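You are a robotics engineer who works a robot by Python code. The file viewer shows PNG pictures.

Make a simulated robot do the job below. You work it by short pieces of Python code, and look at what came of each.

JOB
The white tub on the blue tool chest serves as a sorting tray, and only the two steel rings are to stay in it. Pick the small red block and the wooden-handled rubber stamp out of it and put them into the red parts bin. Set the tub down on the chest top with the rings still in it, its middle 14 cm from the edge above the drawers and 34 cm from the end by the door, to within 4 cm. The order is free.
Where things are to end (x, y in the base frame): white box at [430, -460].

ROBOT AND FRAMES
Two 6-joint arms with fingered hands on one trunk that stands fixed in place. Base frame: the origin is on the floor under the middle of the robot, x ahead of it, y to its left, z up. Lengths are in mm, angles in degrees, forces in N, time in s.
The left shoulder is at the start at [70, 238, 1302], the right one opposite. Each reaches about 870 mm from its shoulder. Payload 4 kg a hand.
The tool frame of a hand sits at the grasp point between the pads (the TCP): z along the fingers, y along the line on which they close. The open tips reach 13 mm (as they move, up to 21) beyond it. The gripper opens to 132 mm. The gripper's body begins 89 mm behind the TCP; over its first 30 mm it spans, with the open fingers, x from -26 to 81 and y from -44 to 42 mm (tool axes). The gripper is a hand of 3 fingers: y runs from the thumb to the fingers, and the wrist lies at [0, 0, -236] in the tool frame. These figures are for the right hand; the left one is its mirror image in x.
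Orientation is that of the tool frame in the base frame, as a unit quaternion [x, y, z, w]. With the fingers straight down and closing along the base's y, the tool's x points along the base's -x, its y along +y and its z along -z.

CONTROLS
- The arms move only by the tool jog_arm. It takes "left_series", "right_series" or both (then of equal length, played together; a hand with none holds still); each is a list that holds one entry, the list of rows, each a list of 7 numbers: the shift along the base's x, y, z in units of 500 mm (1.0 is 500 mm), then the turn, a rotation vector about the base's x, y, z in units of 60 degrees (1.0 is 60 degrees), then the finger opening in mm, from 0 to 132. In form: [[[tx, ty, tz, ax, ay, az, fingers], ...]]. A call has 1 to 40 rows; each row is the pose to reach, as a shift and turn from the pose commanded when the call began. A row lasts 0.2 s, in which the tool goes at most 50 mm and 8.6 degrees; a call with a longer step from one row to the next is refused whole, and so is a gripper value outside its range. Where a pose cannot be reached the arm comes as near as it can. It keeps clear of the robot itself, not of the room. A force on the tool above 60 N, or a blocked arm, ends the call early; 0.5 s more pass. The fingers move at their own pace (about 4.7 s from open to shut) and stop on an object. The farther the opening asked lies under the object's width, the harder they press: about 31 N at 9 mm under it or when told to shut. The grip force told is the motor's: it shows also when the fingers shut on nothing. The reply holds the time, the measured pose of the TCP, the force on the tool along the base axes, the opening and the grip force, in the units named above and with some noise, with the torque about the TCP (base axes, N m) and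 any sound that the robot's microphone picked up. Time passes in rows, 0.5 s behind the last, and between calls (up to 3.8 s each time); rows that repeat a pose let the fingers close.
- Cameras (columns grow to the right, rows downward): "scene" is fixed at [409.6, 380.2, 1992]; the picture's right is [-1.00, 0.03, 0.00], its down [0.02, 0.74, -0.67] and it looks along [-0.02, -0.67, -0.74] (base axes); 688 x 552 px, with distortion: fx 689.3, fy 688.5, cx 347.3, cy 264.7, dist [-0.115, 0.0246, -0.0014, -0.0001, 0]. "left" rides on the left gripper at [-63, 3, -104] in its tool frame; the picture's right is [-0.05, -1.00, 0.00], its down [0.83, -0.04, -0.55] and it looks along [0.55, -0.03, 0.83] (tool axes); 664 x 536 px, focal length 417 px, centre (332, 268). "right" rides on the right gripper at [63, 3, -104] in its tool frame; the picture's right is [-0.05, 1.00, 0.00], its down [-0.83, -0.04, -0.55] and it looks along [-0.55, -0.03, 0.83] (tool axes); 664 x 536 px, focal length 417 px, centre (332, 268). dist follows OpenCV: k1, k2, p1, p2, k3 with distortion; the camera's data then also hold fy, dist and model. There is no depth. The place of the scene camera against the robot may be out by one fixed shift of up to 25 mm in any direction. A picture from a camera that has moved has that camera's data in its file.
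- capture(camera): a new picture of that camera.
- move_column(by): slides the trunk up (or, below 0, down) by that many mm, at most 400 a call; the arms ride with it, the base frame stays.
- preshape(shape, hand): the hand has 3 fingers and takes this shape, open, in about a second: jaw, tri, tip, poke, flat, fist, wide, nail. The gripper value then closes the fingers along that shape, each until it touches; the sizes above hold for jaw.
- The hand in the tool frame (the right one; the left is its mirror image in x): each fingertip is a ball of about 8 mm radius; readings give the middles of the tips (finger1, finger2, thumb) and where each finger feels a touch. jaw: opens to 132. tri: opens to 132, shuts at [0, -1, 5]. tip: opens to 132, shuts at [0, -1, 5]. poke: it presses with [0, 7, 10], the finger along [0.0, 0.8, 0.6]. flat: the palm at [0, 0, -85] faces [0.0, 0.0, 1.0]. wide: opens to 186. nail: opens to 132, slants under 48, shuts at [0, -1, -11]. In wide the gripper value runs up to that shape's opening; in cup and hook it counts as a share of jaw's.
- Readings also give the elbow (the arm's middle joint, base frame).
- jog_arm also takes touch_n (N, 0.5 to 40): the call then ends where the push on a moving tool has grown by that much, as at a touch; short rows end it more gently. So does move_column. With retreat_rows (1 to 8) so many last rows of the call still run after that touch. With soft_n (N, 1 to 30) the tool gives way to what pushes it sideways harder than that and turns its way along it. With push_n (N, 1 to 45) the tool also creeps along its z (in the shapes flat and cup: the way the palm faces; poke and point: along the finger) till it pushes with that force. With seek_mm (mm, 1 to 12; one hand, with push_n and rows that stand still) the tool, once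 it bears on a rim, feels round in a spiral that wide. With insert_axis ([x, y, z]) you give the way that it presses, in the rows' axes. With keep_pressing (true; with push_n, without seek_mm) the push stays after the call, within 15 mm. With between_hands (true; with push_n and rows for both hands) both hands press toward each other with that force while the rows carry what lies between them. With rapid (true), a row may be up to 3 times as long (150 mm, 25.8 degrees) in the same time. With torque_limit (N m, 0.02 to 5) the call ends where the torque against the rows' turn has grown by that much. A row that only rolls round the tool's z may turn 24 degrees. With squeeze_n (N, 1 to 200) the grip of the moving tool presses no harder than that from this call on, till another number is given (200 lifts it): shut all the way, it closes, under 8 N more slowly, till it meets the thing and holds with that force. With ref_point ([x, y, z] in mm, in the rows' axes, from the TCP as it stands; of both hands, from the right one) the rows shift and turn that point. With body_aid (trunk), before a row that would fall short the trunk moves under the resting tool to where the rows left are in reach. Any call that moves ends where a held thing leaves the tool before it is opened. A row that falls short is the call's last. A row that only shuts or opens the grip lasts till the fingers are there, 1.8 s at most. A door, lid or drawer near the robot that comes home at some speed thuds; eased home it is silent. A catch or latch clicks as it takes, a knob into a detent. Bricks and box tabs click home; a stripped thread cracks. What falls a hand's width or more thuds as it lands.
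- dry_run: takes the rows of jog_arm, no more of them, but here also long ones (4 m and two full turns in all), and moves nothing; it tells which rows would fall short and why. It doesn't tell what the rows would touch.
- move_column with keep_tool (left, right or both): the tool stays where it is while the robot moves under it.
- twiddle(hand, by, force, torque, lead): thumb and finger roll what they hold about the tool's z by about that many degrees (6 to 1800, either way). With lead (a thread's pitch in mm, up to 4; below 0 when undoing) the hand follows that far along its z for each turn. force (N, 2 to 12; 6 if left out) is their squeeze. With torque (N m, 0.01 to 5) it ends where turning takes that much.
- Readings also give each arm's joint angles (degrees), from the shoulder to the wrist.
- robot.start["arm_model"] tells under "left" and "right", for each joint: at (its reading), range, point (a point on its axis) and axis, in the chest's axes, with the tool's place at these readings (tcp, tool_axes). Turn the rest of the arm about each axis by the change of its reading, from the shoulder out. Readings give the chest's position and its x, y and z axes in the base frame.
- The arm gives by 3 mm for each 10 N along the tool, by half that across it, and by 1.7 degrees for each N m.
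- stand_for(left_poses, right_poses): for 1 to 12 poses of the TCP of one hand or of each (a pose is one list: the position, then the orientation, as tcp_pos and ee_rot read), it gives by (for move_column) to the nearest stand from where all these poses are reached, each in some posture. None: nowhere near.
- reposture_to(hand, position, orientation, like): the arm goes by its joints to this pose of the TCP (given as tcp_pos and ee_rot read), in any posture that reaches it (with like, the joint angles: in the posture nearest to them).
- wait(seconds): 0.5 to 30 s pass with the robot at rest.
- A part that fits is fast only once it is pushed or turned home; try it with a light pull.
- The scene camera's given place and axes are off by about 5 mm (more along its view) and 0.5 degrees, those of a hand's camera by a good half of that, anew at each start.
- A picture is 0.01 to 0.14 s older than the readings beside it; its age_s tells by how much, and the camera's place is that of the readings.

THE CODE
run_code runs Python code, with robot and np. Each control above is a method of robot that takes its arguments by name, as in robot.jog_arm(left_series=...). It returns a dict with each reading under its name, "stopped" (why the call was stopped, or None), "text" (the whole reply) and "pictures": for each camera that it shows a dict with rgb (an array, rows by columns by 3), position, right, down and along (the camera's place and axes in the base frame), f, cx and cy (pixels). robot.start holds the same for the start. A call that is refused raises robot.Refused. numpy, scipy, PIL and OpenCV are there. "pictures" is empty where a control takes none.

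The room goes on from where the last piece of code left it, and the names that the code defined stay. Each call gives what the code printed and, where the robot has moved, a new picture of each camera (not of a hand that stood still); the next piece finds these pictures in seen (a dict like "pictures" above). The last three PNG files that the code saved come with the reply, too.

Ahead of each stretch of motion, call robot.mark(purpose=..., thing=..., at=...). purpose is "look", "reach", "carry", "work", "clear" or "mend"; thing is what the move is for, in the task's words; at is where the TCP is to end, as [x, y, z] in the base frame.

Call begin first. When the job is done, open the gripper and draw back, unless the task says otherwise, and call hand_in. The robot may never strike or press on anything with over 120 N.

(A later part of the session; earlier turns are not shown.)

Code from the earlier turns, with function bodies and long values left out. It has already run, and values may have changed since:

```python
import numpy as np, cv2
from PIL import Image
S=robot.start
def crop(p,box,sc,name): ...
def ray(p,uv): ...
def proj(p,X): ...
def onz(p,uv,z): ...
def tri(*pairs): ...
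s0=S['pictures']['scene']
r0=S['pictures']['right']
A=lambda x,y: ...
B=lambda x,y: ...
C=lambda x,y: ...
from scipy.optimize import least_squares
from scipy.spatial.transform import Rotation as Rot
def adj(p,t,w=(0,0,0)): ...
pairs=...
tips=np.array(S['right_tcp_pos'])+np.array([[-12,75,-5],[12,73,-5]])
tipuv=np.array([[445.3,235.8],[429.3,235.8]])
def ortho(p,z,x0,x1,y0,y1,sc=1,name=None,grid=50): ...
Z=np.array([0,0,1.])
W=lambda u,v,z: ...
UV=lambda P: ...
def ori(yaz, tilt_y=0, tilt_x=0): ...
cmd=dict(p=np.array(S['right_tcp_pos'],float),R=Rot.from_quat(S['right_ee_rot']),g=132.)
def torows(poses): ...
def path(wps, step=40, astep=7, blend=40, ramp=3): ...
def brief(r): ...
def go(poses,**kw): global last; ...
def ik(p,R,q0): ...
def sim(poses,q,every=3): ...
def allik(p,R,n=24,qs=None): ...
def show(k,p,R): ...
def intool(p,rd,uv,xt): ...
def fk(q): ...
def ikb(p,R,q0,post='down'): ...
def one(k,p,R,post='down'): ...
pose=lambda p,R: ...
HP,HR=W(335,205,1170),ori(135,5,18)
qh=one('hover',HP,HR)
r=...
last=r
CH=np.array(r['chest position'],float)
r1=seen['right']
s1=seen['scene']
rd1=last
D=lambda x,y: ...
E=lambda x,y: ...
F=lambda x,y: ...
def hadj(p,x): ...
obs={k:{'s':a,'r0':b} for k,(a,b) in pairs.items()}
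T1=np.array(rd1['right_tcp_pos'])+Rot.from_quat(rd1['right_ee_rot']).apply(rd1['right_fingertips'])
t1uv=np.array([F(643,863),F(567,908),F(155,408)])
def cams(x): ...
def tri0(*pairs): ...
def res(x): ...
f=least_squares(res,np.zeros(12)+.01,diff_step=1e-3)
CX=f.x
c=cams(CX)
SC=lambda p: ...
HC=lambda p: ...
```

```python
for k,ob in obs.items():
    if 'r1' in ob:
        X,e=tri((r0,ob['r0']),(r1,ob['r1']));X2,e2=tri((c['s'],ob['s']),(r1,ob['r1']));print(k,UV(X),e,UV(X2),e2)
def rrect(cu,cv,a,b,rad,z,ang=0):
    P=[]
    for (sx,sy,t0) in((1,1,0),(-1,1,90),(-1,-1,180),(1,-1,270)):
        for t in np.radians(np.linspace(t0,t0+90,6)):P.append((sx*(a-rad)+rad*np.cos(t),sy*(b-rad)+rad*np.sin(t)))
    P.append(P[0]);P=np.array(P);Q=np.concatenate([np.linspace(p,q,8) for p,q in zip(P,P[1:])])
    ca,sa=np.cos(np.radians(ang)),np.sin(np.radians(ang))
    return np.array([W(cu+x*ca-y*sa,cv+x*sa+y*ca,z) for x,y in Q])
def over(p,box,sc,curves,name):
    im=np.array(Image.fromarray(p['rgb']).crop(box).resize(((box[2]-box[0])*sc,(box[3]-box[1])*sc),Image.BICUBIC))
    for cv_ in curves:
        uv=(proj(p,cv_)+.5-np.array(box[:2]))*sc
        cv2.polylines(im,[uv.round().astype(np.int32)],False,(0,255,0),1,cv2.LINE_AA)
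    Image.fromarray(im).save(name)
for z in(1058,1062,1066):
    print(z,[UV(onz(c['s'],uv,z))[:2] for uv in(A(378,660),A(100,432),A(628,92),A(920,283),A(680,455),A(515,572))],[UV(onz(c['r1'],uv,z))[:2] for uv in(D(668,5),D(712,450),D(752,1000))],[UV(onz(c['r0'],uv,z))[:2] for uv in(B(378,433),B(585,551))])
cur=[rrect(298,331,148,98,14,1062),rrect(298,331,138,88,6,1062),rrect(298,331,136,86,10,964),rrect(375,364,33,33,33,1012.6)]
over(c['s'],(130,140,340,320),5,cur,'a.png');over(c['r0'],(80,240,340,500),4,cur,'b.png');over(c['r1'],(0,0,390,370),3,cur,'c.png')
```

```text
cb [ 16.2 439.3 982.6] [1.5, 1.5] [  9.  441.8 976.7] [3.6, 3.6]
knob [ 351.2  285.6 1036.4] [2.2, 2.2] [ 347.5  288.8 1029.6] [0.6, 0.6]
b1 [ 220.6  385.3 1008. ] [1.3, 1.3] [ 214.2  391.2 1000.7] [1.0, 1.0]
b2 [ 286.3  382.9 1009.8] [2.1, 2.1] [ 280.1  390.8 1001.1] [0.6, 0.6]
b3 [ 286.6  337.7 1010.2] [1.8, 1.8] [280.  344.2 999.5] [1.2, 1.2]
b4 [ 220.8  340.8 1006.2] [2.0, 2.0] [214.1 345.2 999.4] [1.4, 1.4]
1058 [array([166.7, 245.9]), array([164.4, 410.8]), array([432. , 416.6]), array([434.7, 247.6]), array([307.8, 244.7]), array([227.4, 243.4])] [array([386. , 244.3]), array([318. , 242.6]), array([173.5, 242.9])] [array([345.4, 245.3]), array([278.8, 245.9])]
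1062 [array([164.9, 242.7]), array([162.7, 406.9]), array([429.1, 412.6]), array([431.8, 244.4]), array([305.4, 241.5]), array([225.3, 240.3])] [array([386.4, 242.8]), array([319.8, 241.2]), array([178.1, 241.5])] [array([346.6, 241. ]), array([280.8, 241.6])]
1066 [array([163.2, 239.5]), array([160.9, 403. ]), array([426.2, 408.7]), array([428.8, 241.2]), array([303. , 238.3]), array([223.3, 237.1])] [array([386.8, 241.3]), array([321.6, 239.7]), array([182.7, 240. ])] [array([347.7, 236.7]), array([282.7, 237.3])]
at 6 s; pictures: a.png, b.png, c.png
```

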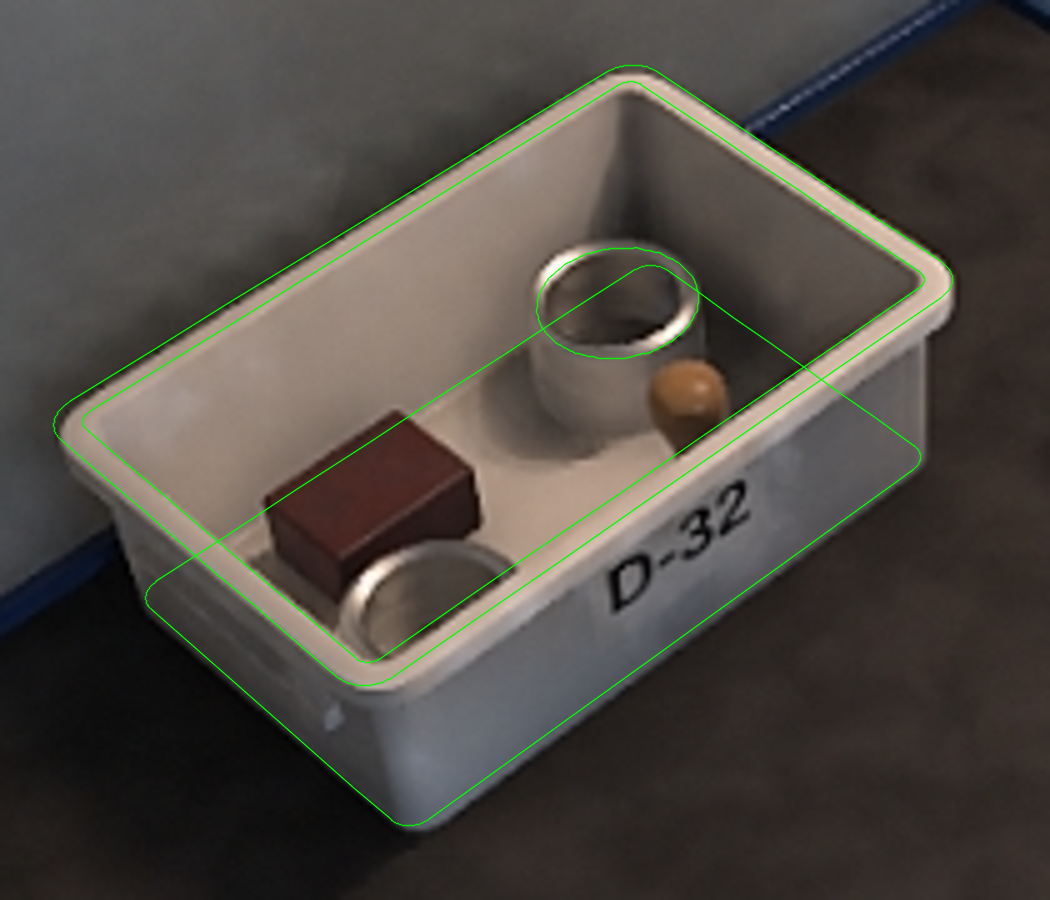

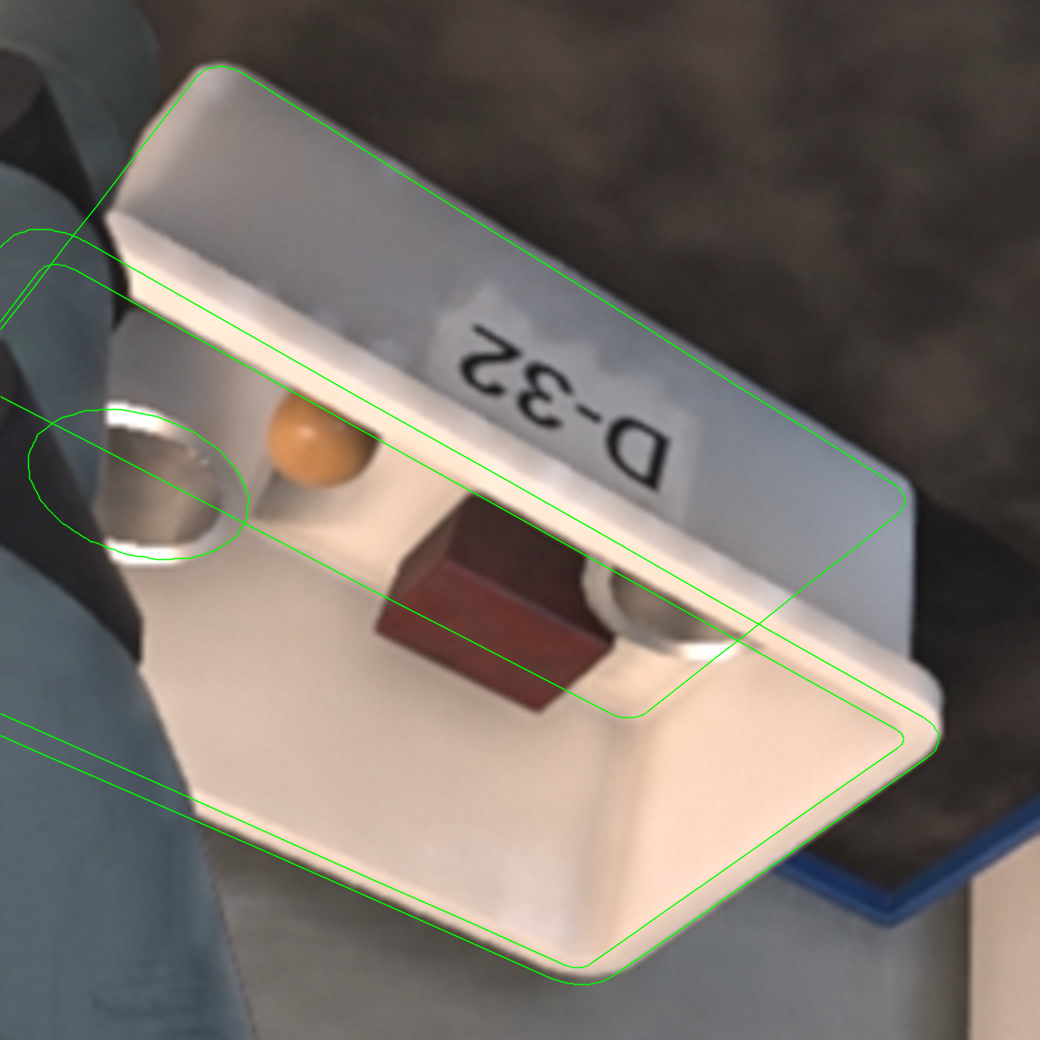

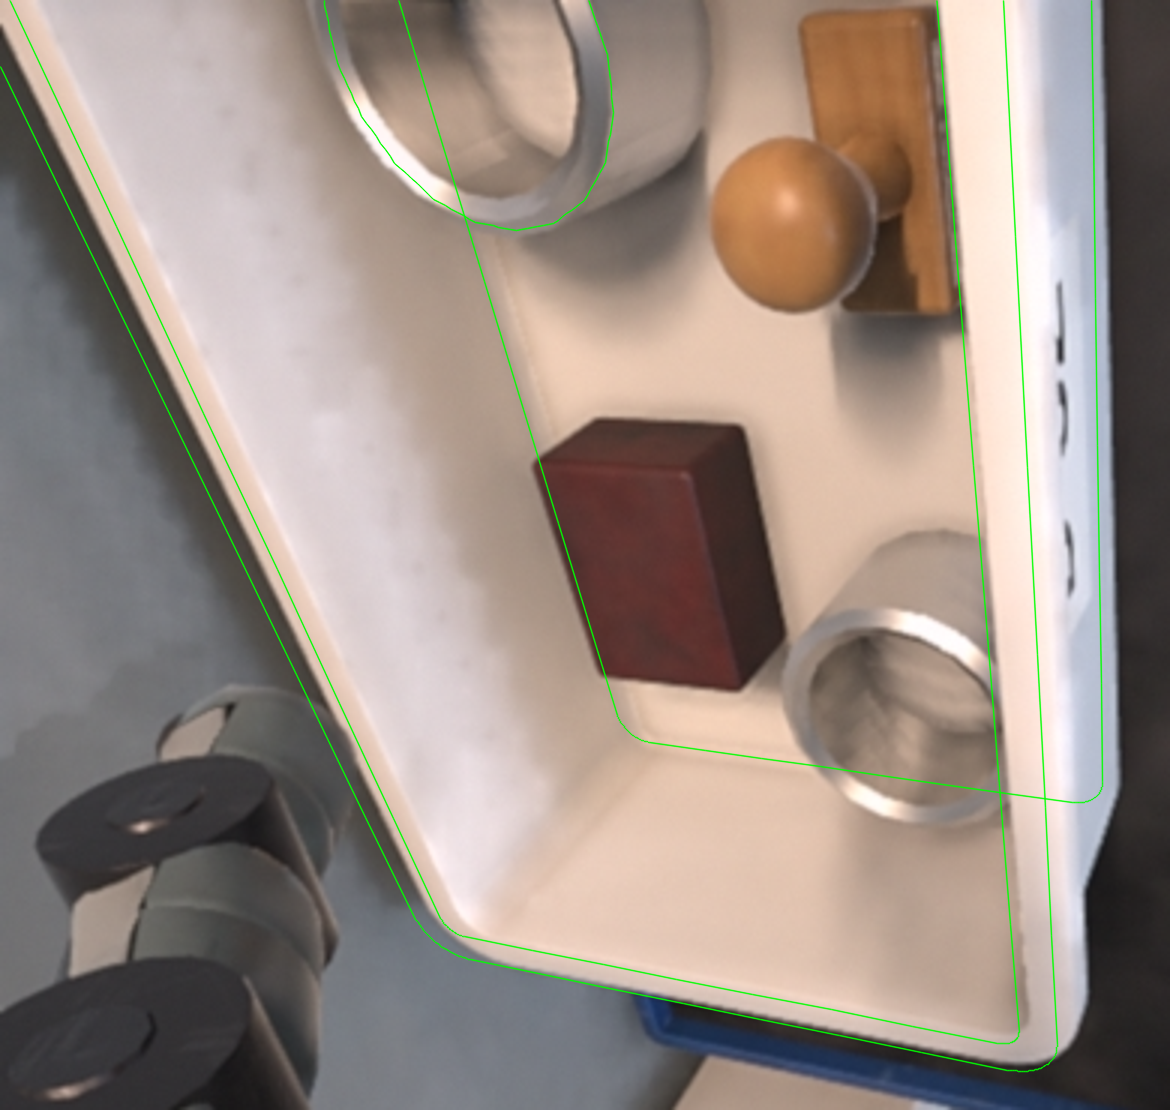

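```python
RT=ori(135.5,6,18)
ps=path([(W(297,240,1095),RT,80),(W(297,240,1011),RT,44,25)])
print(len(ps),robot.dry_run(right_series=torows(ps))['text'])
def go(poses,**kw):
    global last
    r=robot.jog_arm(right_series=torows(poses),**kw);last=r
    if r['stopped']:cmd.update(p=np.array(r['right_tcp_pos'],float),R=Rot.from_quat(r['right_ee_rot']),g=poses[-1][2])
    else:cmd.update(p=poses[-1][0],R=poses[-1][1],g=poses[-1][2])
    print('\n'.join(l for l in r['text'].split('\n') if not l.startswith(('left','chest ax','trunk'))));print('uv',UV(np.array(r['right_tcp_pos'])),'cmd',UV(cmd['p']),'stopped',r['stopped']);return r
r=go(ps)
```

```text
19 every row is in reach
right fingertips at the last pose, as now bent (base frame): [[481.0, -463.0, 982.0], [497.0, -446.0, 985.0], [586.0, -557.0, 1030.0]]
time: 10.6
right_tcp_pos: [535.9, -504.9, 1010.7]
right_ee_rot: [-0.376, 0.912, -0.125, 0.108]
right_ft_force: [-0.7, -0.5, -0.9]
right_wrist_torque: [-0.03, 0.01, -0.02]
right_grip_width: 43.9
right_finger_force: 0.0
right_shape: jaw
right_fingertips: [[12.5, 29.9, 4.8], [-11.7, 30.4, 4.5], [-0.1, -31.0, 3.8]]
right_joint angles: [11.5, 35.2, 0.0, 80.4, -152.6, 75.9, 40.4]
right_elbow: [152.0, -423.8, 1241.3]
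right joints allow a turn about the tool's z of: [130.0, -210.0]
chest position: [2.3, 0.3, 1489.6]
uv [ 297.4  240.1 1010.7] cmd [ 297.  240. 1011.] stopped None
at 11 s; pictures: scene, right
```

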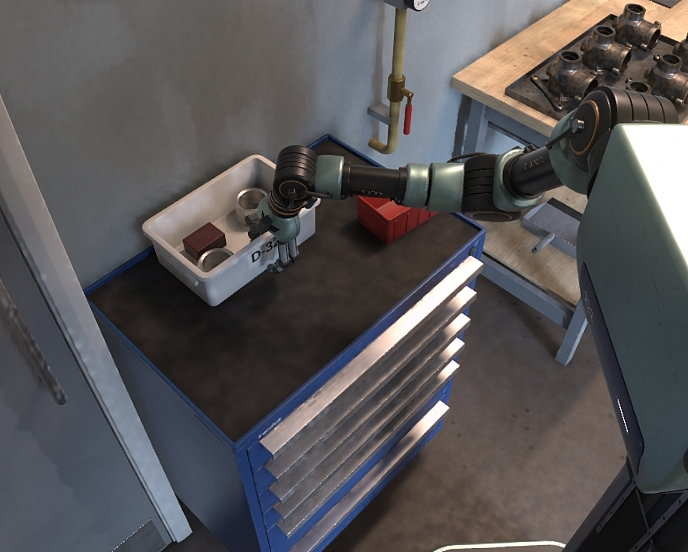

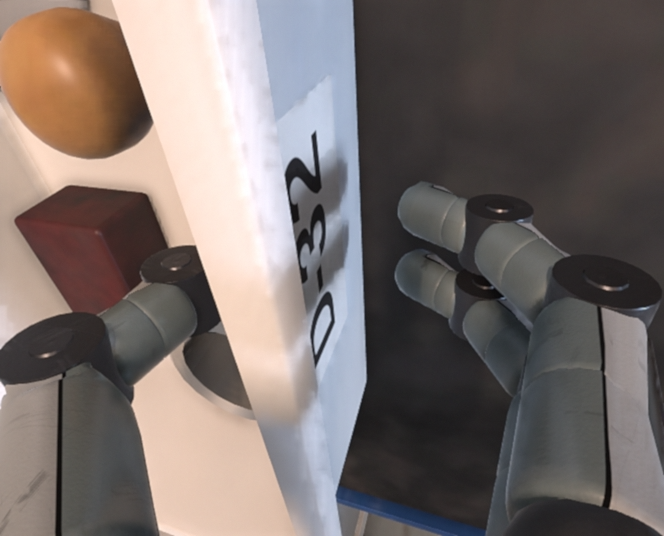

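```python
r2=seen['right'];rd2=last;h=HC(r2)
print('thumb',intool(h,rd2,(45,353),11),intool(h,rd2,(176,264),10))
print('finger',intool(h,rd2,(607,281),22),intool(h,rd2,(499,208),21),intool(h,rd2,(420,207),12.5))
print('open thumb',intool(c['r0'],S,(28,350),11),intool(c['r0'],S,(53,268),10))
for z in(1060,1062,1064):print(z,[UV(onz(h,uv,z)) for uv in((113,0),(175,190),(255,410),(295,535))])
print('knob',tri((h,(80,82)),(c['r1'],obs['knob']['r1'])))
print('b2',UV(tri((h,(15,220)),(c['r1'],obs['b2']['r1']))[0]),'b3',UV(tri((h,(101,232)),(c['r1'],obs['b3']['r1']))[0]))
print('bottom',[UV(onz(h,uv,964)) for uv in((353,0),(366,380))])
```

```text
thumb [ 11.   -52.79 -48.94] [ 10.   -37.99 -18.27]
finger [ 22.    47.11 -48.22] [ 21.    39.7  -17.32] [12.5  25.7   2.55]
open thumb [ 11.   -55.75 -48.7 ] [ 10.   -68.18 -18.96]
1060 [array([ 367.5,  244. , 1060. ]), array([ 345. ,  244.3, 1060. ]), array([ 290. ,  242.8, 1060. ]), array([ 212.8,  243. , 1060. ])]
1062 [array([ 367.8,  242.2, 1062. ]), array([ 346.3,  242.5, 1062. ]), array([ 293.9,  241.1, 1062. ]), array([ 220.3,  241.2, 1062. ])]
1064 [array([ 368. ,  240.4, 1064. ]), array([ 347.6,  240.7, 1064. ]), array([ 297.8,  239.3, 1064. ]), array([ 227.8,  239.5, 1064. ])]
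knob (array([ 533.3, -575.1, 1028.5]), [0.5, 0.5])
b2 [280.3 390.2 999. ] b3 [280.7 343.6 998.5]
bottom [array([354.7, 244.5, 964. ]), array([170.2, 242.4, 964. ])]
at 11 s; pictures: none, as the robot has not moved
```

```python
TG=np.array([430,-460,0.]);print('target uv',UV(TG))
for n,uv in dict(fl=(233.5,446),bl=(83,292),br=(328,134),fr=(485.5,228.5)).items():print('chest',n,UV(onz(c['s'],uv,974)))
print('front edge r0',[UV(onz(c['r0'],uv,974)) for uv in((526.5,325.5),(445,252),(158,0))])
for n,uv in dict(a=E(350,565),b=E(88,356),c=E(545,98),d=E(806,288)).items():print('bin',n,onz(c['s'],uv,1037),UV(onz(c['s'],uv,1037)))
z0=CH[2]
for dz in(0,-50,-90):
  CH[2]=z0+dz
  for ty in(4,8):
    for tx in(24,29):
        for v in(240,130,52):one('dz %d ty %d tx %d v %d'%(dz,ty,tx,v),W(297+(240-v)/188*41,v,1045),ori(135.5,ty,tx))
CH[2]=z0
```

```text
target uv [341.  133.7   0. ]
chest fl [  4.9  -6.9 974. ]
chest bl [  9.  439.4 974. ]
chest br [668.5 442.3 974. ]
chest fr [672.7  -5.4 974. ]
front edge r0 [array([  8.,  -7., 974.]), array([173.1,  -5.8, 974. ]), array([536.9,   0.9, 974. ])]
bin a [ 300.69 -559.1  1037.  ] [ 502.6  113.  1037. ]
bin b [ 361.   -634.08 1037.  ] [ 512.5  208.7 1037. ]
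bin c [ 238.15 -731.35 1037.  ] [ 668.3  191.3 1037. ]
bin d [ 178.71 -656.27 1037.  ] [ 657.6   96.1 1037. ]
dz 0 ty 4 tx 24 v 240 [   9.   36.    0.   89. -158.   78.   45.] 0.0 ok [ 141. -426. 1239.]
dz 0 ty 4 tx 24 v 130 [ -12.   42.    0.  113. -158.   81.   61.] 0.0 ok [  52. -451. 1250.]
dz 0 ty 4 tx 24 v 52 [ -25.   43.    0.  127. -163.   81.   70.] 0.0 ok [  -1. -455. 1264.]
dz 0 ty 4 tx 29 v 240 [   6.   35.    0.   92. -163.   75.   48.] 0.0 ok [ 128. -423. 1233.]
dz 0 ty 4 tx 29 v 130 [ -14.   39.    0.  115. -165.   78.   63.] 0.0 NO [  40. -441. 1243.]
dz 0 ty 4 tx 29 v 52 [ -27.   38.    0.  128. -172.   80.   69.] 0.0 NO [ -16. -435. 1251.]
dz 0 ty 8 tx 24 v 240 [   7.   39.    0.   90. -153.   74.   47.] 0.0 ok [ 130. -438. 1246.]
dz 0 ty 8 tx 24 v 130 [ -15.   46.    0.  114. -153.   74.   65.] 0.0 ok [  44. -469. 1269.]
dz 0 ty 8 tx 24 v 52 [ -29.   49.    0.  127. -159.   74.   77.] 0.0 ok [  -3. -481. 1293.]
dz 0 ty 8 tx 29 v 240 [   4.   38.    0.   93. -158.   71.   50.] 0.0 ok [ 118. -435. 1240.]
dz 0 ty 8 tx 29 v 130 [ -17.   44.    0.  116. -161.   72.   67.] 0.0 ok [  32. -460. 1260.]
dz 0 ty 8 tx 29 v 52 [ -30.   44.    0.  128. -169.   73.   76.] 0.0 NO [ -19. -460. 1276.]
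dz -50 ty 4 tx 24 v 240 [  10.   40.    0.   95. -154.   85.   47.] 0.0 ok [ 145. -445. 1206.]
dz -50 ty 4 tx 24 v 130 [ -11.   51.    0.  119. -150.   85.   67.] 0.0 ok [  62. -485. 1235.]
dz -50 ty 4 tx 24 v 52 [ -25.   57.    0.  133. -153.   84.   82.] 0.0 ok [  25. -507. 1271.]
dz -50 ty 4 tx 29 v 240 [   7.   40.    0.   98. -159.   81.   50.] 0.0 ok [ 132. -443. 1200.]
dz -50 ty 4 tx 29 v 130 [ -13.   48.    0.  121. -158.   84.   68.] 0.0 ok [  51. -477. 1226.]
dz -50 ty 4 tx 29 v 52 [ -27.   51.    0.  135. -163.   85.   79.] 0.0 ok [   8. -487. 1247.]
dz -50 ty 8 tx 24 v 240 [   8.   44.    0.   95. -149.   80.   50.] 0.0 ok [ 133. -459. 1215.]
dz -50 ty 8 tx 24 v 130 [ -15.   57.    0.  120. -146.   77.   73.] 0.0 ok [  55. -507. 1265.]
dz -50 ty 8 tx 24 v 52 [ -32.   71.    0.  134. -150.   71.   95.] 0.0 ok [  41. -541. 1336.]
dz -50 ty 8 tx 29 v 240 [   5.   43.    0.   99. -154.   77.   53.] 0.0 ok [ 120. -457. 1210.]
dz -50 ty 8 tx 29 v 130 [ -17.   55.    0.  122. -154.   76.   75.] 0.0 ok [  45. -500. 1255.]
dz -50 ty 8 tx 29 v 52 [ -32.   62.    0.  136. -160.   76.   91.] 0.0 ok [  16. -520. 1296.]
dz -90 ty 4 tx 24 v 240 [  13.   44.    0.   98. -151.   90.   49.] 0.0 ok [ 151. -459. 1180.]
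dz -90 ty 4 tx 24 v 130 [ -10.   59.    0.  123. -143.   87.   73.] 0.0 ok [  73. -512. 1232.]
dz -90 ty 4 tx 24 v 52 [ -28.   81.    0.  138. -142.   76.  100.] 0.0 ok [  73. -554. 1342.]
dz -90 ty 4 tx 29 v 240 [   9.   44.    0.  102. -155.   87.   51.] 0.0 ok [ 137. -459. 1176.]
dz -90 ty 4 tx 29 v 130 [ -12.   57.    0.  126. -151.   86.   74.] 0.0 ok [  64. -507. 1224.]
dz -90 ty 4 tx 29 v 52 [ -27.   69.    0.  140. -153.   84.   93.] 0.0 ok [  44. -536. 1283.]
dz -90 ty 8 tx 24 v 240 [  10.   47.    0.   99. -145.   85.   52.] 0.0 ok [ 137. -473. 1191.]
dz -90 ty 8 tx 24 v 130 [ -16.   70.    0.  124. -138.   75.   81.] 0.0 ok [  69. -538. 1284.]
dz -90 ty 8 tx 24 v 52 [ -33.   90.    0.  137. -143.   66.  110.] 11.6 NO [  96. -558. 1384.]
dz -90 ty 8 tx 29 v 240 [   6.   47.    0.  103. -150.   81.   55.] 0.0 ok [ 125. -474. 1188.]
dz -90 ty 8 tx 29 v 130 [ -18.   67.    0.  126. -146.   76.   84.] 0.0 ok [  61. -533. 1273.]
dz -90 ty 8 tx 29 v 52 [ -37.   90.    0.  140. -152.   69.  115.] 5.7 NO [  95. -558. 1382.]
at 11 s; pictures: none, as the robot has not moved
```

```python
RT=ori(135.5,7.5,25)
ps=path([(W(297,239.5,1011),RT,0)],ramp=1)
ps+= [ps[-1]]
r=go(ps)
```

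```text
time: 13.0
right_tcp_pos: [534.9, -504.7, 1010.6]
right_ee_rot: [-0.365, 0.904, -0.172, 0.14]
right_ft_force: [1.2, -1.8, 0.0]
right_wrist_torque: [0.19, 0.15, 0.03]
right_grip_width: 2.2
right_finger_force: 31.4
right_shape: jaw
right_fingertips: [[11.8, 5.6, 4.0], [-12.2, 5.9, 4.1], [0.2, -10.3, 3.4]]
right_touch: [[12.4, 2.3, 8.5], [-11.8, 2.2, 7.9], [-0.3, -3.3, 1.4]]
right_joint angles: [6.2, 35.4, 0.0, 85.9, -156.7, 69.7, 45.5]
right_elbow: [128.7, -421.2, 1231.4]
right joints allow a turn about the tool's z of: [120.0, -210.0]
chest position: [3.9, -1.7, 1489.5]
uv [ 298.   239.3 1010.6] cmd [ 297.   239.5 1011. ] stopped None
at 13 s; pictures: scene, right
```

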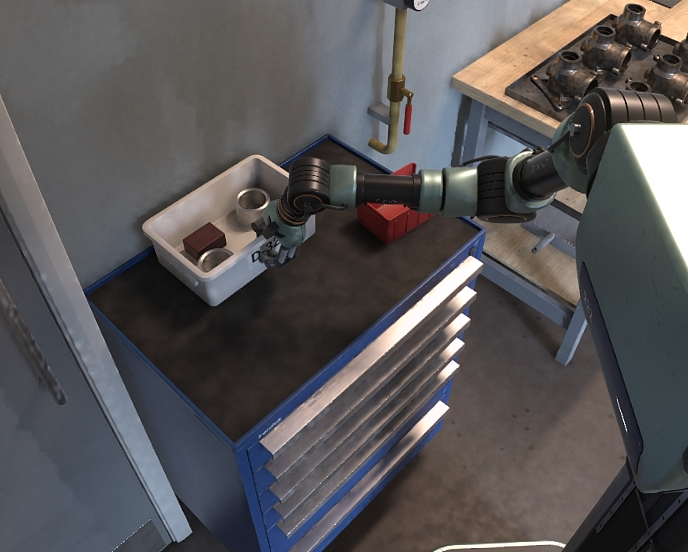

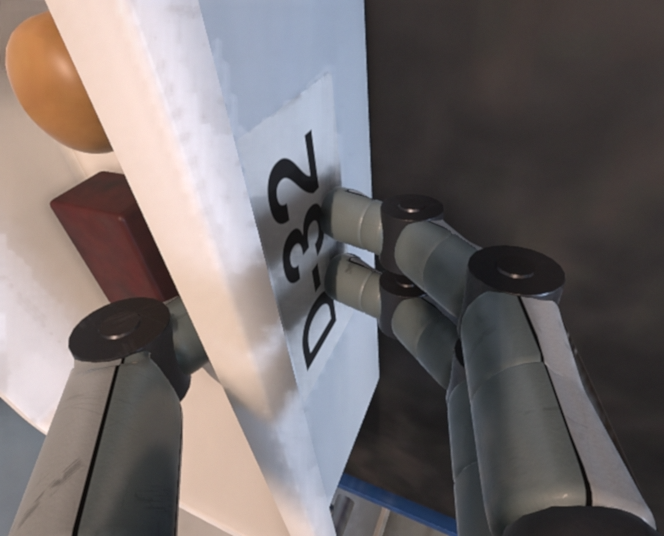

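```python
r3=seen['right'];rd3=last
print('thumb PIP',intool(HC(r3),rd3,(119,329),11))
robot.mark(purpose="carry",thing="white tub",at=list(map(float,W(342,48,1011).round())))
r=go(path([(W(298,235,1043),RT,0,7)],ramp=2))
```

```text
thumb PIP [ 11.   -39.35 -42.63]
time: 14.8
right_tcp_pos: [531.3, -503.2, 1039.3]
right_ee_rot: [-0.365, 0.909, -0.156, 0.131]
right_ft_force: [1.4, -0.5, -19.1]
right_wrist_torque: [0.91, 1.02, -0.01]
right_grip_width: 2.4
right_finger_force: 31.8
right_shape: jaw
right_fingertips: [[12.6, 8.1, 5.6], [-12.1, 7.6, 4.4], [0.2, -10.3, 3.4]]
right_touch: [[15.4, 5.8, 12.0], [-9.5, 5.2, 12.4], [-0.5, -15.1, -16.8]]
right_joint angles: [6.3, 39.0, 0.0, 90.5, -152.3, 75.8, 47.3]
right_elbow: [127.4, -440.4, 1245.7]
right joints allow a turn about the tool's z of: [120.0, -220.0]
chest position: [5.3, -2.4, 1490.8]
uv [ 299.5  235.7 1039.3] cmd [ 298.  235. 1043.] stopped None
at 15 s; pictures: scene, right
```

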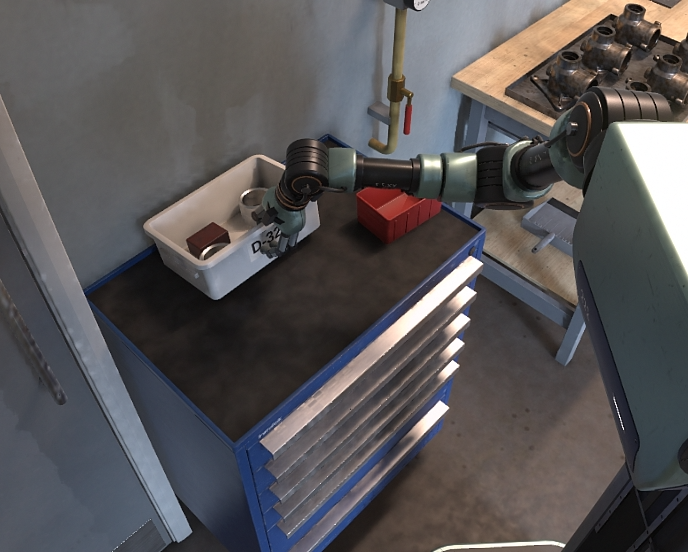

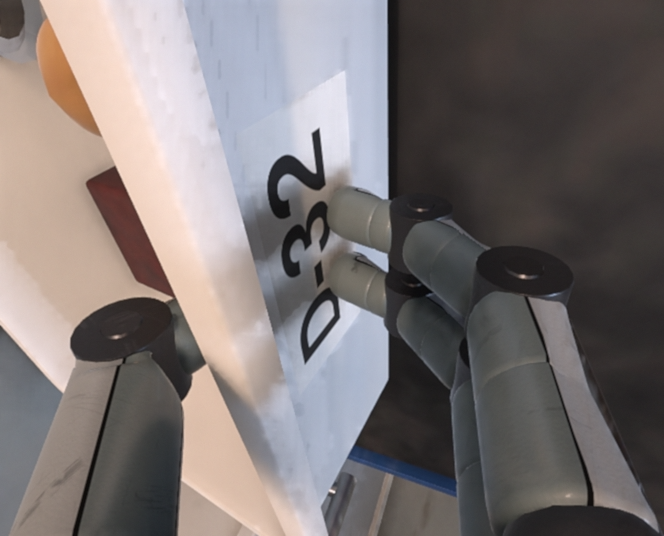

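```python
s4=seen['scene'];r4=seen['right'];rd4=last
crop(s4,(130,140,340,320),5,'a.png');crop(s0,(130,140,340,320),5,'b.png')
print(np.degrees((RT.inv()*Rot.from_quat(rd4['right_ee_rot'])).as_rotvec()))
```

```text
[-2.51  0.47  0.15]
at 15 s; pictures: a.png, b.png
```

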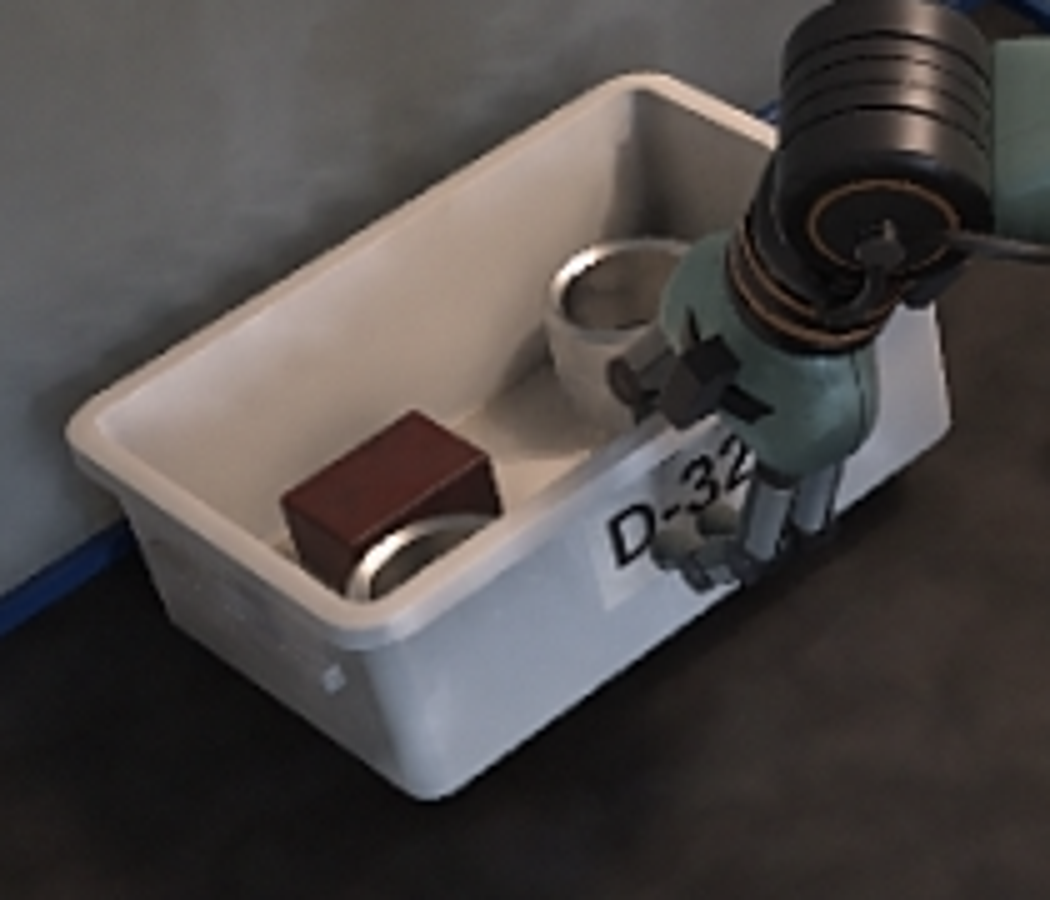

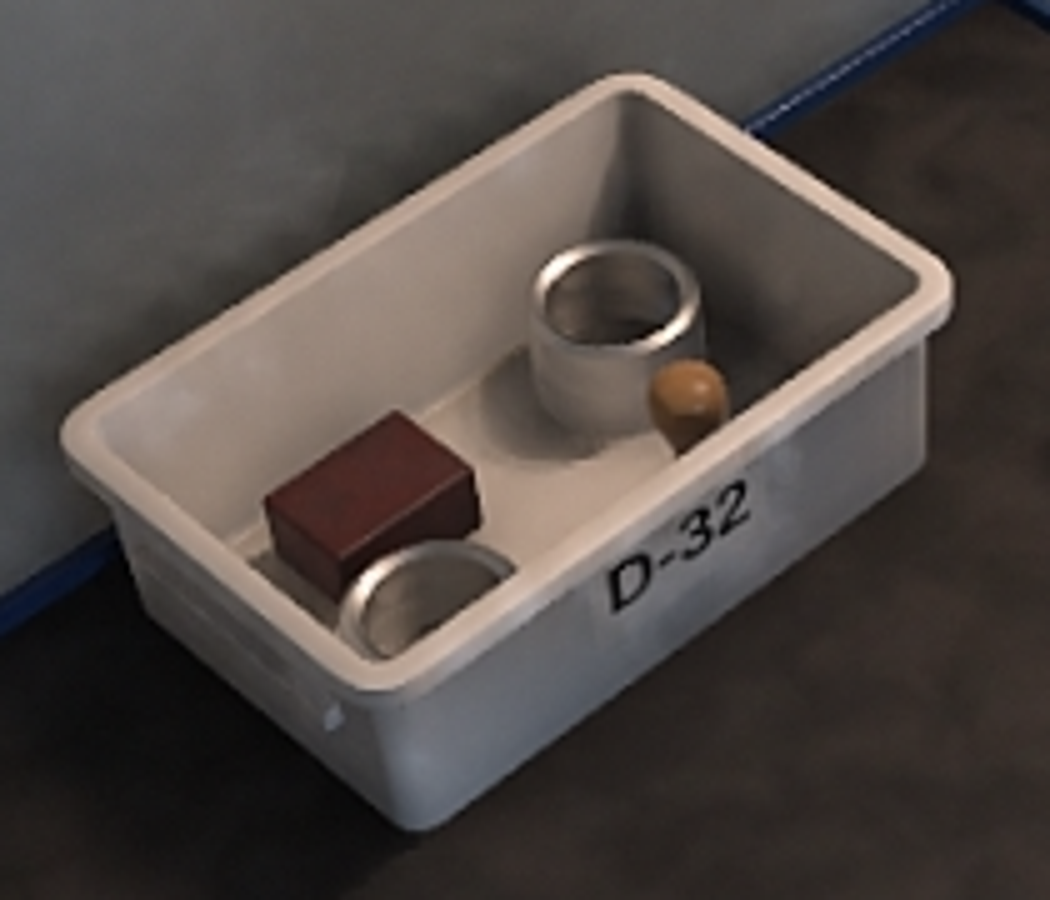

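```python
RT2=ori(135.5,7.5,29);RT3=ori(135.5,7.5,26)
ps=path([(W(301,220,1054),RT2,0,10),(W(322,130,1056),RT2,0,24),(W(339,60,1056),RT3,0,20),(W(339.5,56,1040),RT,0,8),(W(339.5,48.5,1010),ori(135.5,7.5,23.5),0,7)],ramp=3)
print(len(ps),robot.dry_run(right_series=torows(ps))['text'])
sim(ps,last['right_joint angles'],2)
```

```text
19 every row is in reach
right fingertips at the last pose, as now bent (base frame): [[360.0, -402.0, 1001.0], [376.0, -385.0, 1004.0], [379.0, -406.0, 1010.0]]
0 [ 531. -501. 1044.] [   5.   39.    0.   92. -155.   74.   49.] 0.0 elbow [ 122. -438. 1243.]
2 [ 519. -493. 1050.] [   1.   40.    0.   97. -157.   73.   53.] 0.0 elbow [ 105. -442. 1244.]
4 [ 487. -473. 1055.] [  -7.   42.    0.  107. -158.   74.   60.] 0.0 elbow [  73. -453. 1251.]
6 [ 448. -448. 1056.] [ -15.   45.    0.  116. -159.   74.   67.] 0.0 elbow [  41. -466. 1265.]
8 [ 412. -426. 1056.] [ -22.   48.    0.  123. -160.   74.   73.] 0.0 elbow [  18. -477. 1282.]
10 [ 385. -410. 1053.] [ -27.   50.    0.  127. -161.   74.   77.] 0.0 elbow [   2. -483. 1293.]
12 [ 377. -404. 1041.] [ -28.   47.    0.  126. -162.   74.   76.] 0.0 elbow [  -6. -473. 1285.]
14 [ 374. -401. 1027.] [ -28.   44.    0.  125. -163.   73.   73.] 0.0 elbow [ -12. -461. 1273.]
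16 [ 372. -399. 1015.] [ -28.   41.    0.  123. -164.   72.   71.] 0.0 elbow [ -16. -450. 1264.]
18 [ 371. -398. 1010.] [ -28.   40.    0.  122. -164.   72.   70.] 0.0 elbow [ -17. -446. 1261.]
at 15 s; pictures: scene
```

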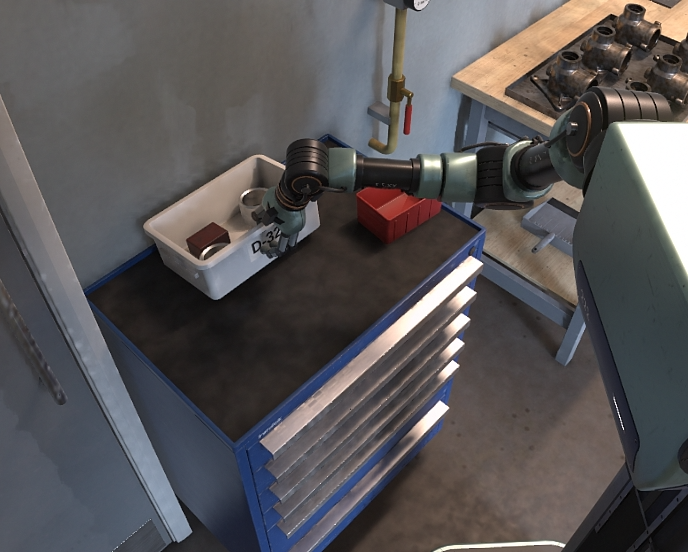

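```python
RT4=ori(135.5,7.5,23)
ps=path([(W(301,222,1054),RT2,0,8),(W(322,130,1056),RT2,0,20),(W(339,60,1056),RT3,0,17),(W(339.5,56,1040),RT,0,8),(W(339.5,49,1012),RT4,0,6)],ramp=3)
r=go(ps)
```

```text
time: 19.4
right_tcp_pos: [370.2, -397.7, 1014.9]
right_ee_rot: [-0.365, 0.907, -0.158, 0.136]
right_ft_force: [-0.1, 0.1, -7.9]
right_wrist_torque: [0.13, 0.16, 0.03]
right_grip_width: 2.3
right_finger_force: 31.2
right_shape: jaw
right_fingertips: [[12.2, 8.7, 4.4], [-12.1, 7.6, 4.4], [-0.7, -6.4, 3.5]]
right_touch: [[12.5, 3.6, 6.3], [-11.3, 3.9, 7.4], [0.0, -2.2, 0.9]]
right_joint angles: [-28.1, 42.0, 0.0, 123.1, -162.7, 72.4, 70.9]
right_elbow: [-14.1, -451.3, 1264.1]
right joints allow a turn about the tool's z of: [100.0, -240.0]
chest position: [2.1, -1.1, 1492.1]
uv [ 339.6   47.3 1014.9] cmd [ 339.5   49.  1012. ] stopped None
at 19 s; pictures: scene, right
```

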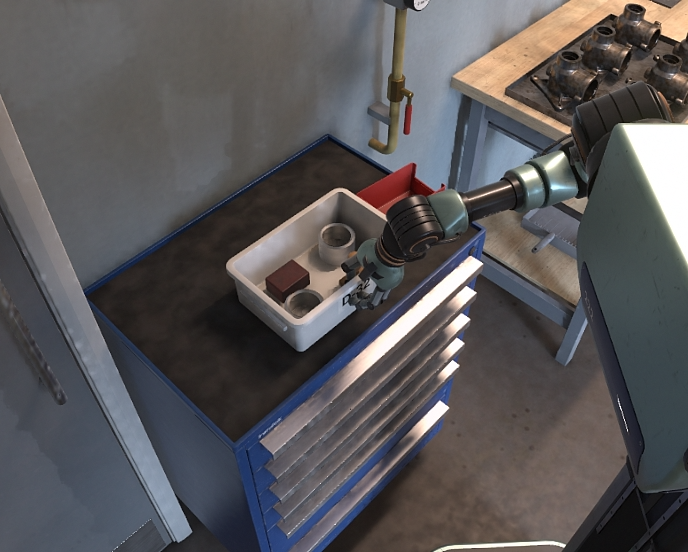

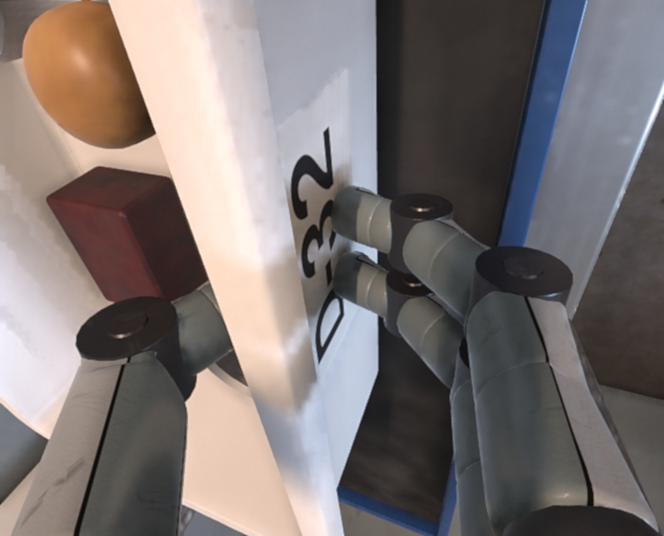

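```python
s5=seen['scene'];r5=seen['right']
P=np.array([onz(SC(s5),uv,1063) for uv in((225.5,263.5),(300,324),(341,187))]);print([UV(p) for p in P],'middle',(P[1]+P[2])/2,UV((P[1]+P[2])/2))
print([UV(onz(HC(r5),uv,1064)) for uv in((117,0),(172,180),(248,385),(297,535))])
print('chest lip',[UV(onz(HC(r5),uv,974)) for uv in((546,0),(503,245))])
over(SC(s5),(200,150,460,370),4,[rrect(340,134,145,95,14,1063),rrect(340,134,135,85,6,1063)],'a.png')
```

```text
[array([ 201.4,  230.7, 1063. ]), array([ 201.4,   40.5, 1063. ]), array([ 486.6,  223.7, 1063. ])] middle [ 426.73 -461.03 1063.  ] [ 344.   132.1 1063. ]
[array([ 412. ,   40.5, 1064. ]), array([ 392.9,   42.2, 1064. ]), array([ 348. ,   42.5, 1064. ]), array([ 256.4,   46.2, 1064. ])]
chest lip [array([396. ,   2.6, 974. ]), array([323.9,  -0.2, 974. ])]
at 19 s; pictures: a.png
```

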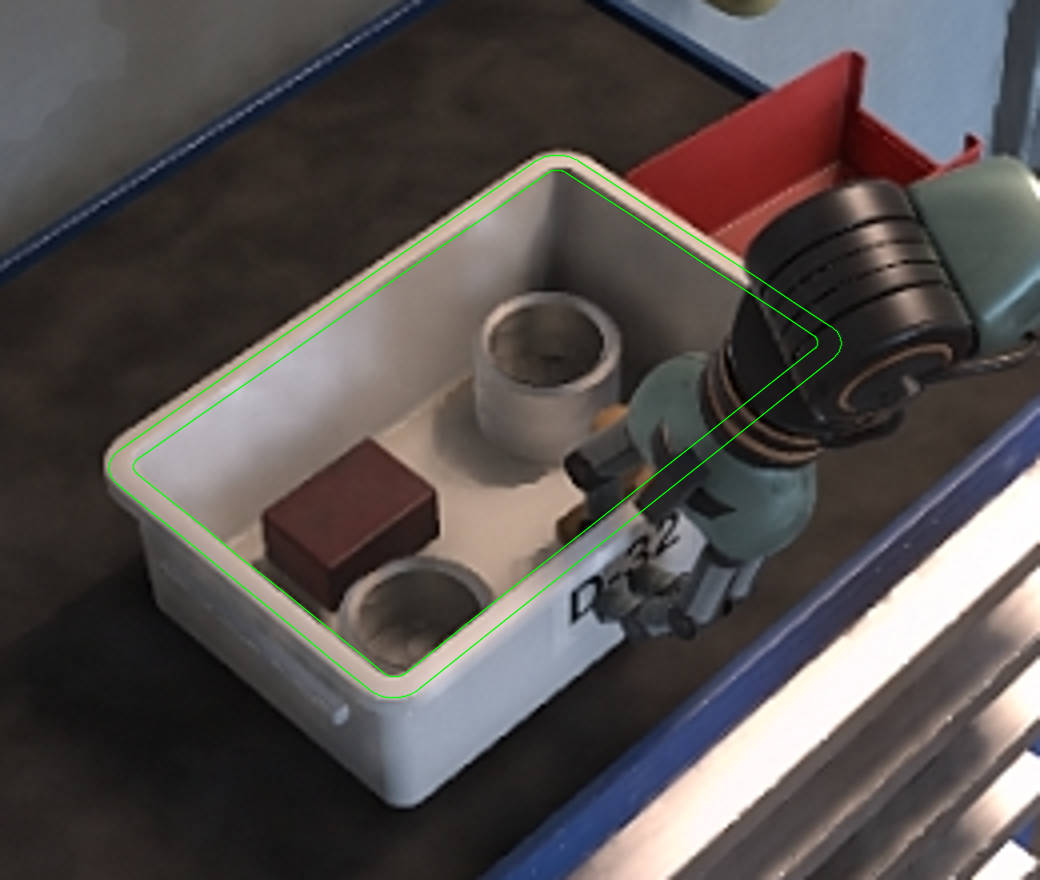

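```python
r=go([(W(339.5,48.8,1009.5),RT4,0),(W(339.5,48.5,1007),ori(135.5,7.5,22.5),0)])
```

```text
time: 20.0
right_tcp_pos: [370.0, -398.0, 1012.4]
right_ee_rot: [-0.365, 0.907, -0.157, 0.137]
right_ft_force: [0.9, -1.4, 2.9]
right_wrist_torque: [0.1, 0.11, 0.03]
right_grip_width: 2.7
right_finger_force: 30.4
right_shape: jaw
right_fingertips: [[11.7, 8.3, 3.8], [-11.6, 7.0, 4.7], [-0.1, -8.3, 3.4]]
right_touch: [[11.7, 3.5, 7.2], [-10.9, 2.4, 7.5], [0.3, -3.0, 1.2]]
right_joint angles: [-28.0, 41.8, 0.0, 122.8, -162.5, 72.1, 70.6]
right_elbow: [-15.5, -451.8, 1265.6]
right joints allow a turn about the tool's z of: [100.0, -240.0]
chest position: [0.1, -0.1, 1490.5]
uv [ 339.9   47.4 1012.4] cmd [ 339.5   48.5 1007. ] stopped None
at 20 s; pictures: scene
```

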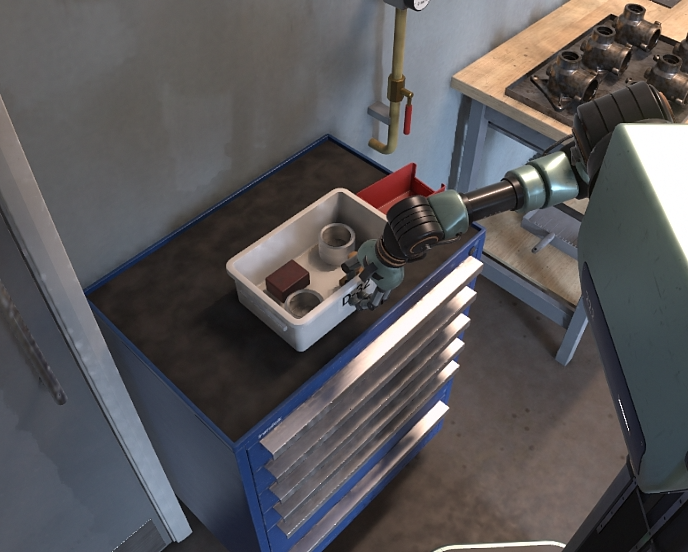

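```python
G=lambda x,y:(200+x/4-.5,150+y/4-.5)
bp=np.array([onz(SC(s5),G(*uv),999) for uv in((263,515),(367,437),(437,490),(331,570))]);print([UV(p) for p in bp],UV(bp.mean(0)))
def finger2d(g):
    b=np.array([24,-90.]);t=np.array([8.5+g/2,4.3]);d=np.linalg.norm(t-b);L1,L2=49.5,57
    a=np.arccos(np.clip((L1**2+d*d-L2**2)/(2*L1*d),-1,1))+np.arctan2(t[0]-b[0],t[1]-b[1])
    return b,b+L1*np.array([np.sin(a),np.cos(a)]),t
def spheres(p,R,g):
    b,m,t=finger2d(g);out=[]
    for x,sg in((12,1),(-12,1),(0,-1)):
        for s_ in np.linspace(0,1,8):y,z=b+(m-b)*s_;out.append((x,sg*y,z,11))
        for s_ in np.linspace(0,1,12):y,z=m+(t-m)*s_;out.append((x,sg*y,z,np.interp(s_,[0,.6,1],[11,10,8.3])))
    for x in(-20,0,20):
        for y in(-36,-18,0,18,36):out.append((x,y,-97,8))
    for y in(-12,12):
        for x,z in((63,-104),(68,-115),(-48,-140)):out.append((x,y,z,16))
    out=np.array(out);return p+R.apply(out[:,:3]),out[:,3]
def boxd(P,cen,az,half):
    Q=Rot.from_euler('z',-az,degrees=True).apply(P-cen);q=np.abs(Q)-half
    return np.linalg.norm(np.maximum(q,0),axis=1)+np.minimum(q.max(1),0)
def walls(cen,az,a,b,z0,z1,t,low=None):
    R=Rot.from_euler('z',az,degrees=True);o={}
    for n,(dx,dy,hx,hy) in dict(near=(a+t/2,0,t/2,b+t),far=(-a-t/2,0,t/2,b+t),front=(0,b+t/2,a+t,t/2),back=(0,-b-t/2,a+t,t/2)).items():
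        zt=low if(low and n=='far') else z1
        o[n]=(np.array([cen[0],cen[1],(z0+zt)/2])+R.apply([dx,dy,0]),az,np.array([hx,hy,(zt-z0)/2]))
    return o
def clear(p,R,g,env):
    P,rad=spheres(p,R,g);return {n:round(float((boxd(P,*b)-rad).min()),1) for n,b in env.items()}
TUB=walls(W(344,133,0),43,135,85,964,1062,10)
BC=np.array([269.6,-645.2,0]);BAZ=38.5;BL=np.array([np.cos(np.radians(BAZ)),np.sin(np.radians(BAZ)),0]);BS=np.array([BL[1],-BL[0],0])
BIN=walls(BC,BAZ,77,47,964,1037,3,low=1005)
for tl in(10,13,16):
    print(tl,clear(W(293,172,991),ori(44,-tl),82,TUB),clear(BC-12*BL+992*Z,ori(BAZ,-tl),78,BIN))
    one(' grasp',W(293,172,991),ori(44,-tl));one(' hi',W(293,165,1105),ori(44,-tl))
    for z in(992,1020,1040):one(' bin %d'%z,BC-12*BL+z*Z,ori(BAZ,-tl))
```

```text
[array([260.2, 199.3, 999. ]), array([326.9, 200.2, 999. ]), array([326.8, 152.5, 999. ]), array([259.7, 152.5, 999. ])] [293.4 176.1 999. ]
10 {'near': 15.4, 'far': 120.2, 'front': 73.0, 'back': 12.1} {'near': 22.4, 'far': 4.9, 'front': 26.1, 'back': 15.5}
 grasp [  25.   30.    0.   62. -148.   98.  123.] 0.0 ok [ 216. -396. 1250.]
 hi [  26.   36.    0.   79. -139.  115.  132.] 0.0 ok [ 209. -427. 1270.]
 bin 992 [-26.  72.   0.  67. -91.  68. 114.] 0.0 ok [  54. -542. 1388.]
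 bin 1020 [-48.  90.   0.  72. -66.  54. 112.] 0.1 ok [  91. -558. 1468.]
 bin 1040 [-45.  90.   0.  71. -67.  57. 112.] 13.0 NO [  92. -558. 1469.]
13 {'near': 15.3, 'far': 120.3, 'front': 79.3, 'back': 8.0} {'near': 22.3, 'far': 4.9, 'front': 26.0, 'back': 12.8}
 grasp [  28.   29.    0.   57. -148.  100.  121.] 0.0 ok [ 229. -395. 1258.]
 hi [  28.   36.    0.   76. -139.  116.  130.] 0.0 NO [ 219. -424. 1274.]
 bin 992 [-19.  68.   0.  63. -95.  76. 111.] 0.0 ok [  61. -535. 1368.]
 bin 1020 [-29.  77.   0.  68. -84.  71. 113.] 0.0 ok [  63. -550. 1413.]
 bin 1040 [-45.  90.   0.  70. -65.  61. 111.] 2.8 NO [  92. -558. 1469.]
16 {'near': 15.3, 'far': 120.3, 'front': 85.5, 'back': 3.9} {'near': 22.2, 'far': 4.9, 'front': 26.0, 'back': 9.8}
 grasp [  31.   29.    0.   51. -148.  100.  119.] 0.0 ok [ 242. -393. 1266.]
 hi [  30.   35.    0.   72. -139.  117.  129.] 0.0 NO [ 228. -422. 1278.]
 bin 992 [ -12.   65.    0.   58. -100.   82.  108.] 0.0 ok [  72. -528. 1351.]
 bin 1020 [-19.  72.   0.  63. -91.  80. 111.] 0.0 ok [  66. -542. 1385.]
 bin 1040 [-27.  79.   0.  66. -82.  76. 112.] 0.0 ok [  69. -552. 1420.]
at 20 s; pictures: none, as the robot has not moved
```

```python
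def chk(ps):
    t=robot.dry_run(right_series=torows(ps))['text'].split('\n')[0];print(len(ps),t);return t.startswith('every')
ps=path([(W(339.5,48,1010),ori(135,7,21),22),(W(339.5,48,1035),ori(135,6,17),40,25),(W(337,52,1105),ori(133,5,12),50,30),(W(293,165,1100),ori(45,-6),84)],ramp=2)
sim(ps,last['right_joint angles'])
print([min(clear(*p,TUB).values()) for p in ps])
robot.mark(purpose="reach",thing="small red block",at=list(map(float,W(293,174,991).round())))
ok=chk(ps)
```

```text
0 [ 371. -398. 1007.] [ -27.   41.    0.  122. -162.   72.   69.] 0.0 elbow [ -14. -447. 1261.]
3 [ 371. -398. 1009.] [ -27.   41.    0.  122. -161.   73.   69.] 0.0 elbow [ -11. -449. 1261.]
6 [ 371. -398. 1024.] [ -26.   46.    0.  123. -155.   76.   71.] 0.0 elbow [   1. -466. 1275.]
9 [ 374. -399. 1079.] [ -23.   62.    0.  127. -138.   80.   80.] 0.0 elbow [  40. -519. 1338.]
12 [ 393. -407. 1104.] [ -11.   57.    0.  123. -133.   93.   88.] 0.0 elbow [  67. -505. 1311.]
15 [ 419. -418. 1103.] [   0.   46.    0.  113. -137.  104.   98.] 0.0 elbow [ 102. -469. 1269.]
18 [ 444. -430. 1102.] [   9.   41.    0.  103. -139.  110.  110.] 0.0 elbow [ 140. -447. 1256.]
21 [ 469. -441. 1101.] [  17.   38.    0.   92. -140.  112.  123.] 0.0 elbow [ 176. -434. 1257.]
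24 [ 486. -448. 1100.] [  22.   36.    0.   84. -141.  112.  133.] 0.0 elbow [ 197. -428. 1263.]
[-10.4, -7.8, -5.1, -2.4, 0.3, 3.1, 5.8, 8.3, 9.9, 11.1, 21.4, 25.0, 23.4, 23.1, 23.5, 24.8, 28.4, 34.2, 41.9, 51.2, 47.8, 43.5, 39.7, 38.0, 37.4]
25 every row is in reach
at 20 s; pictures: scene
```

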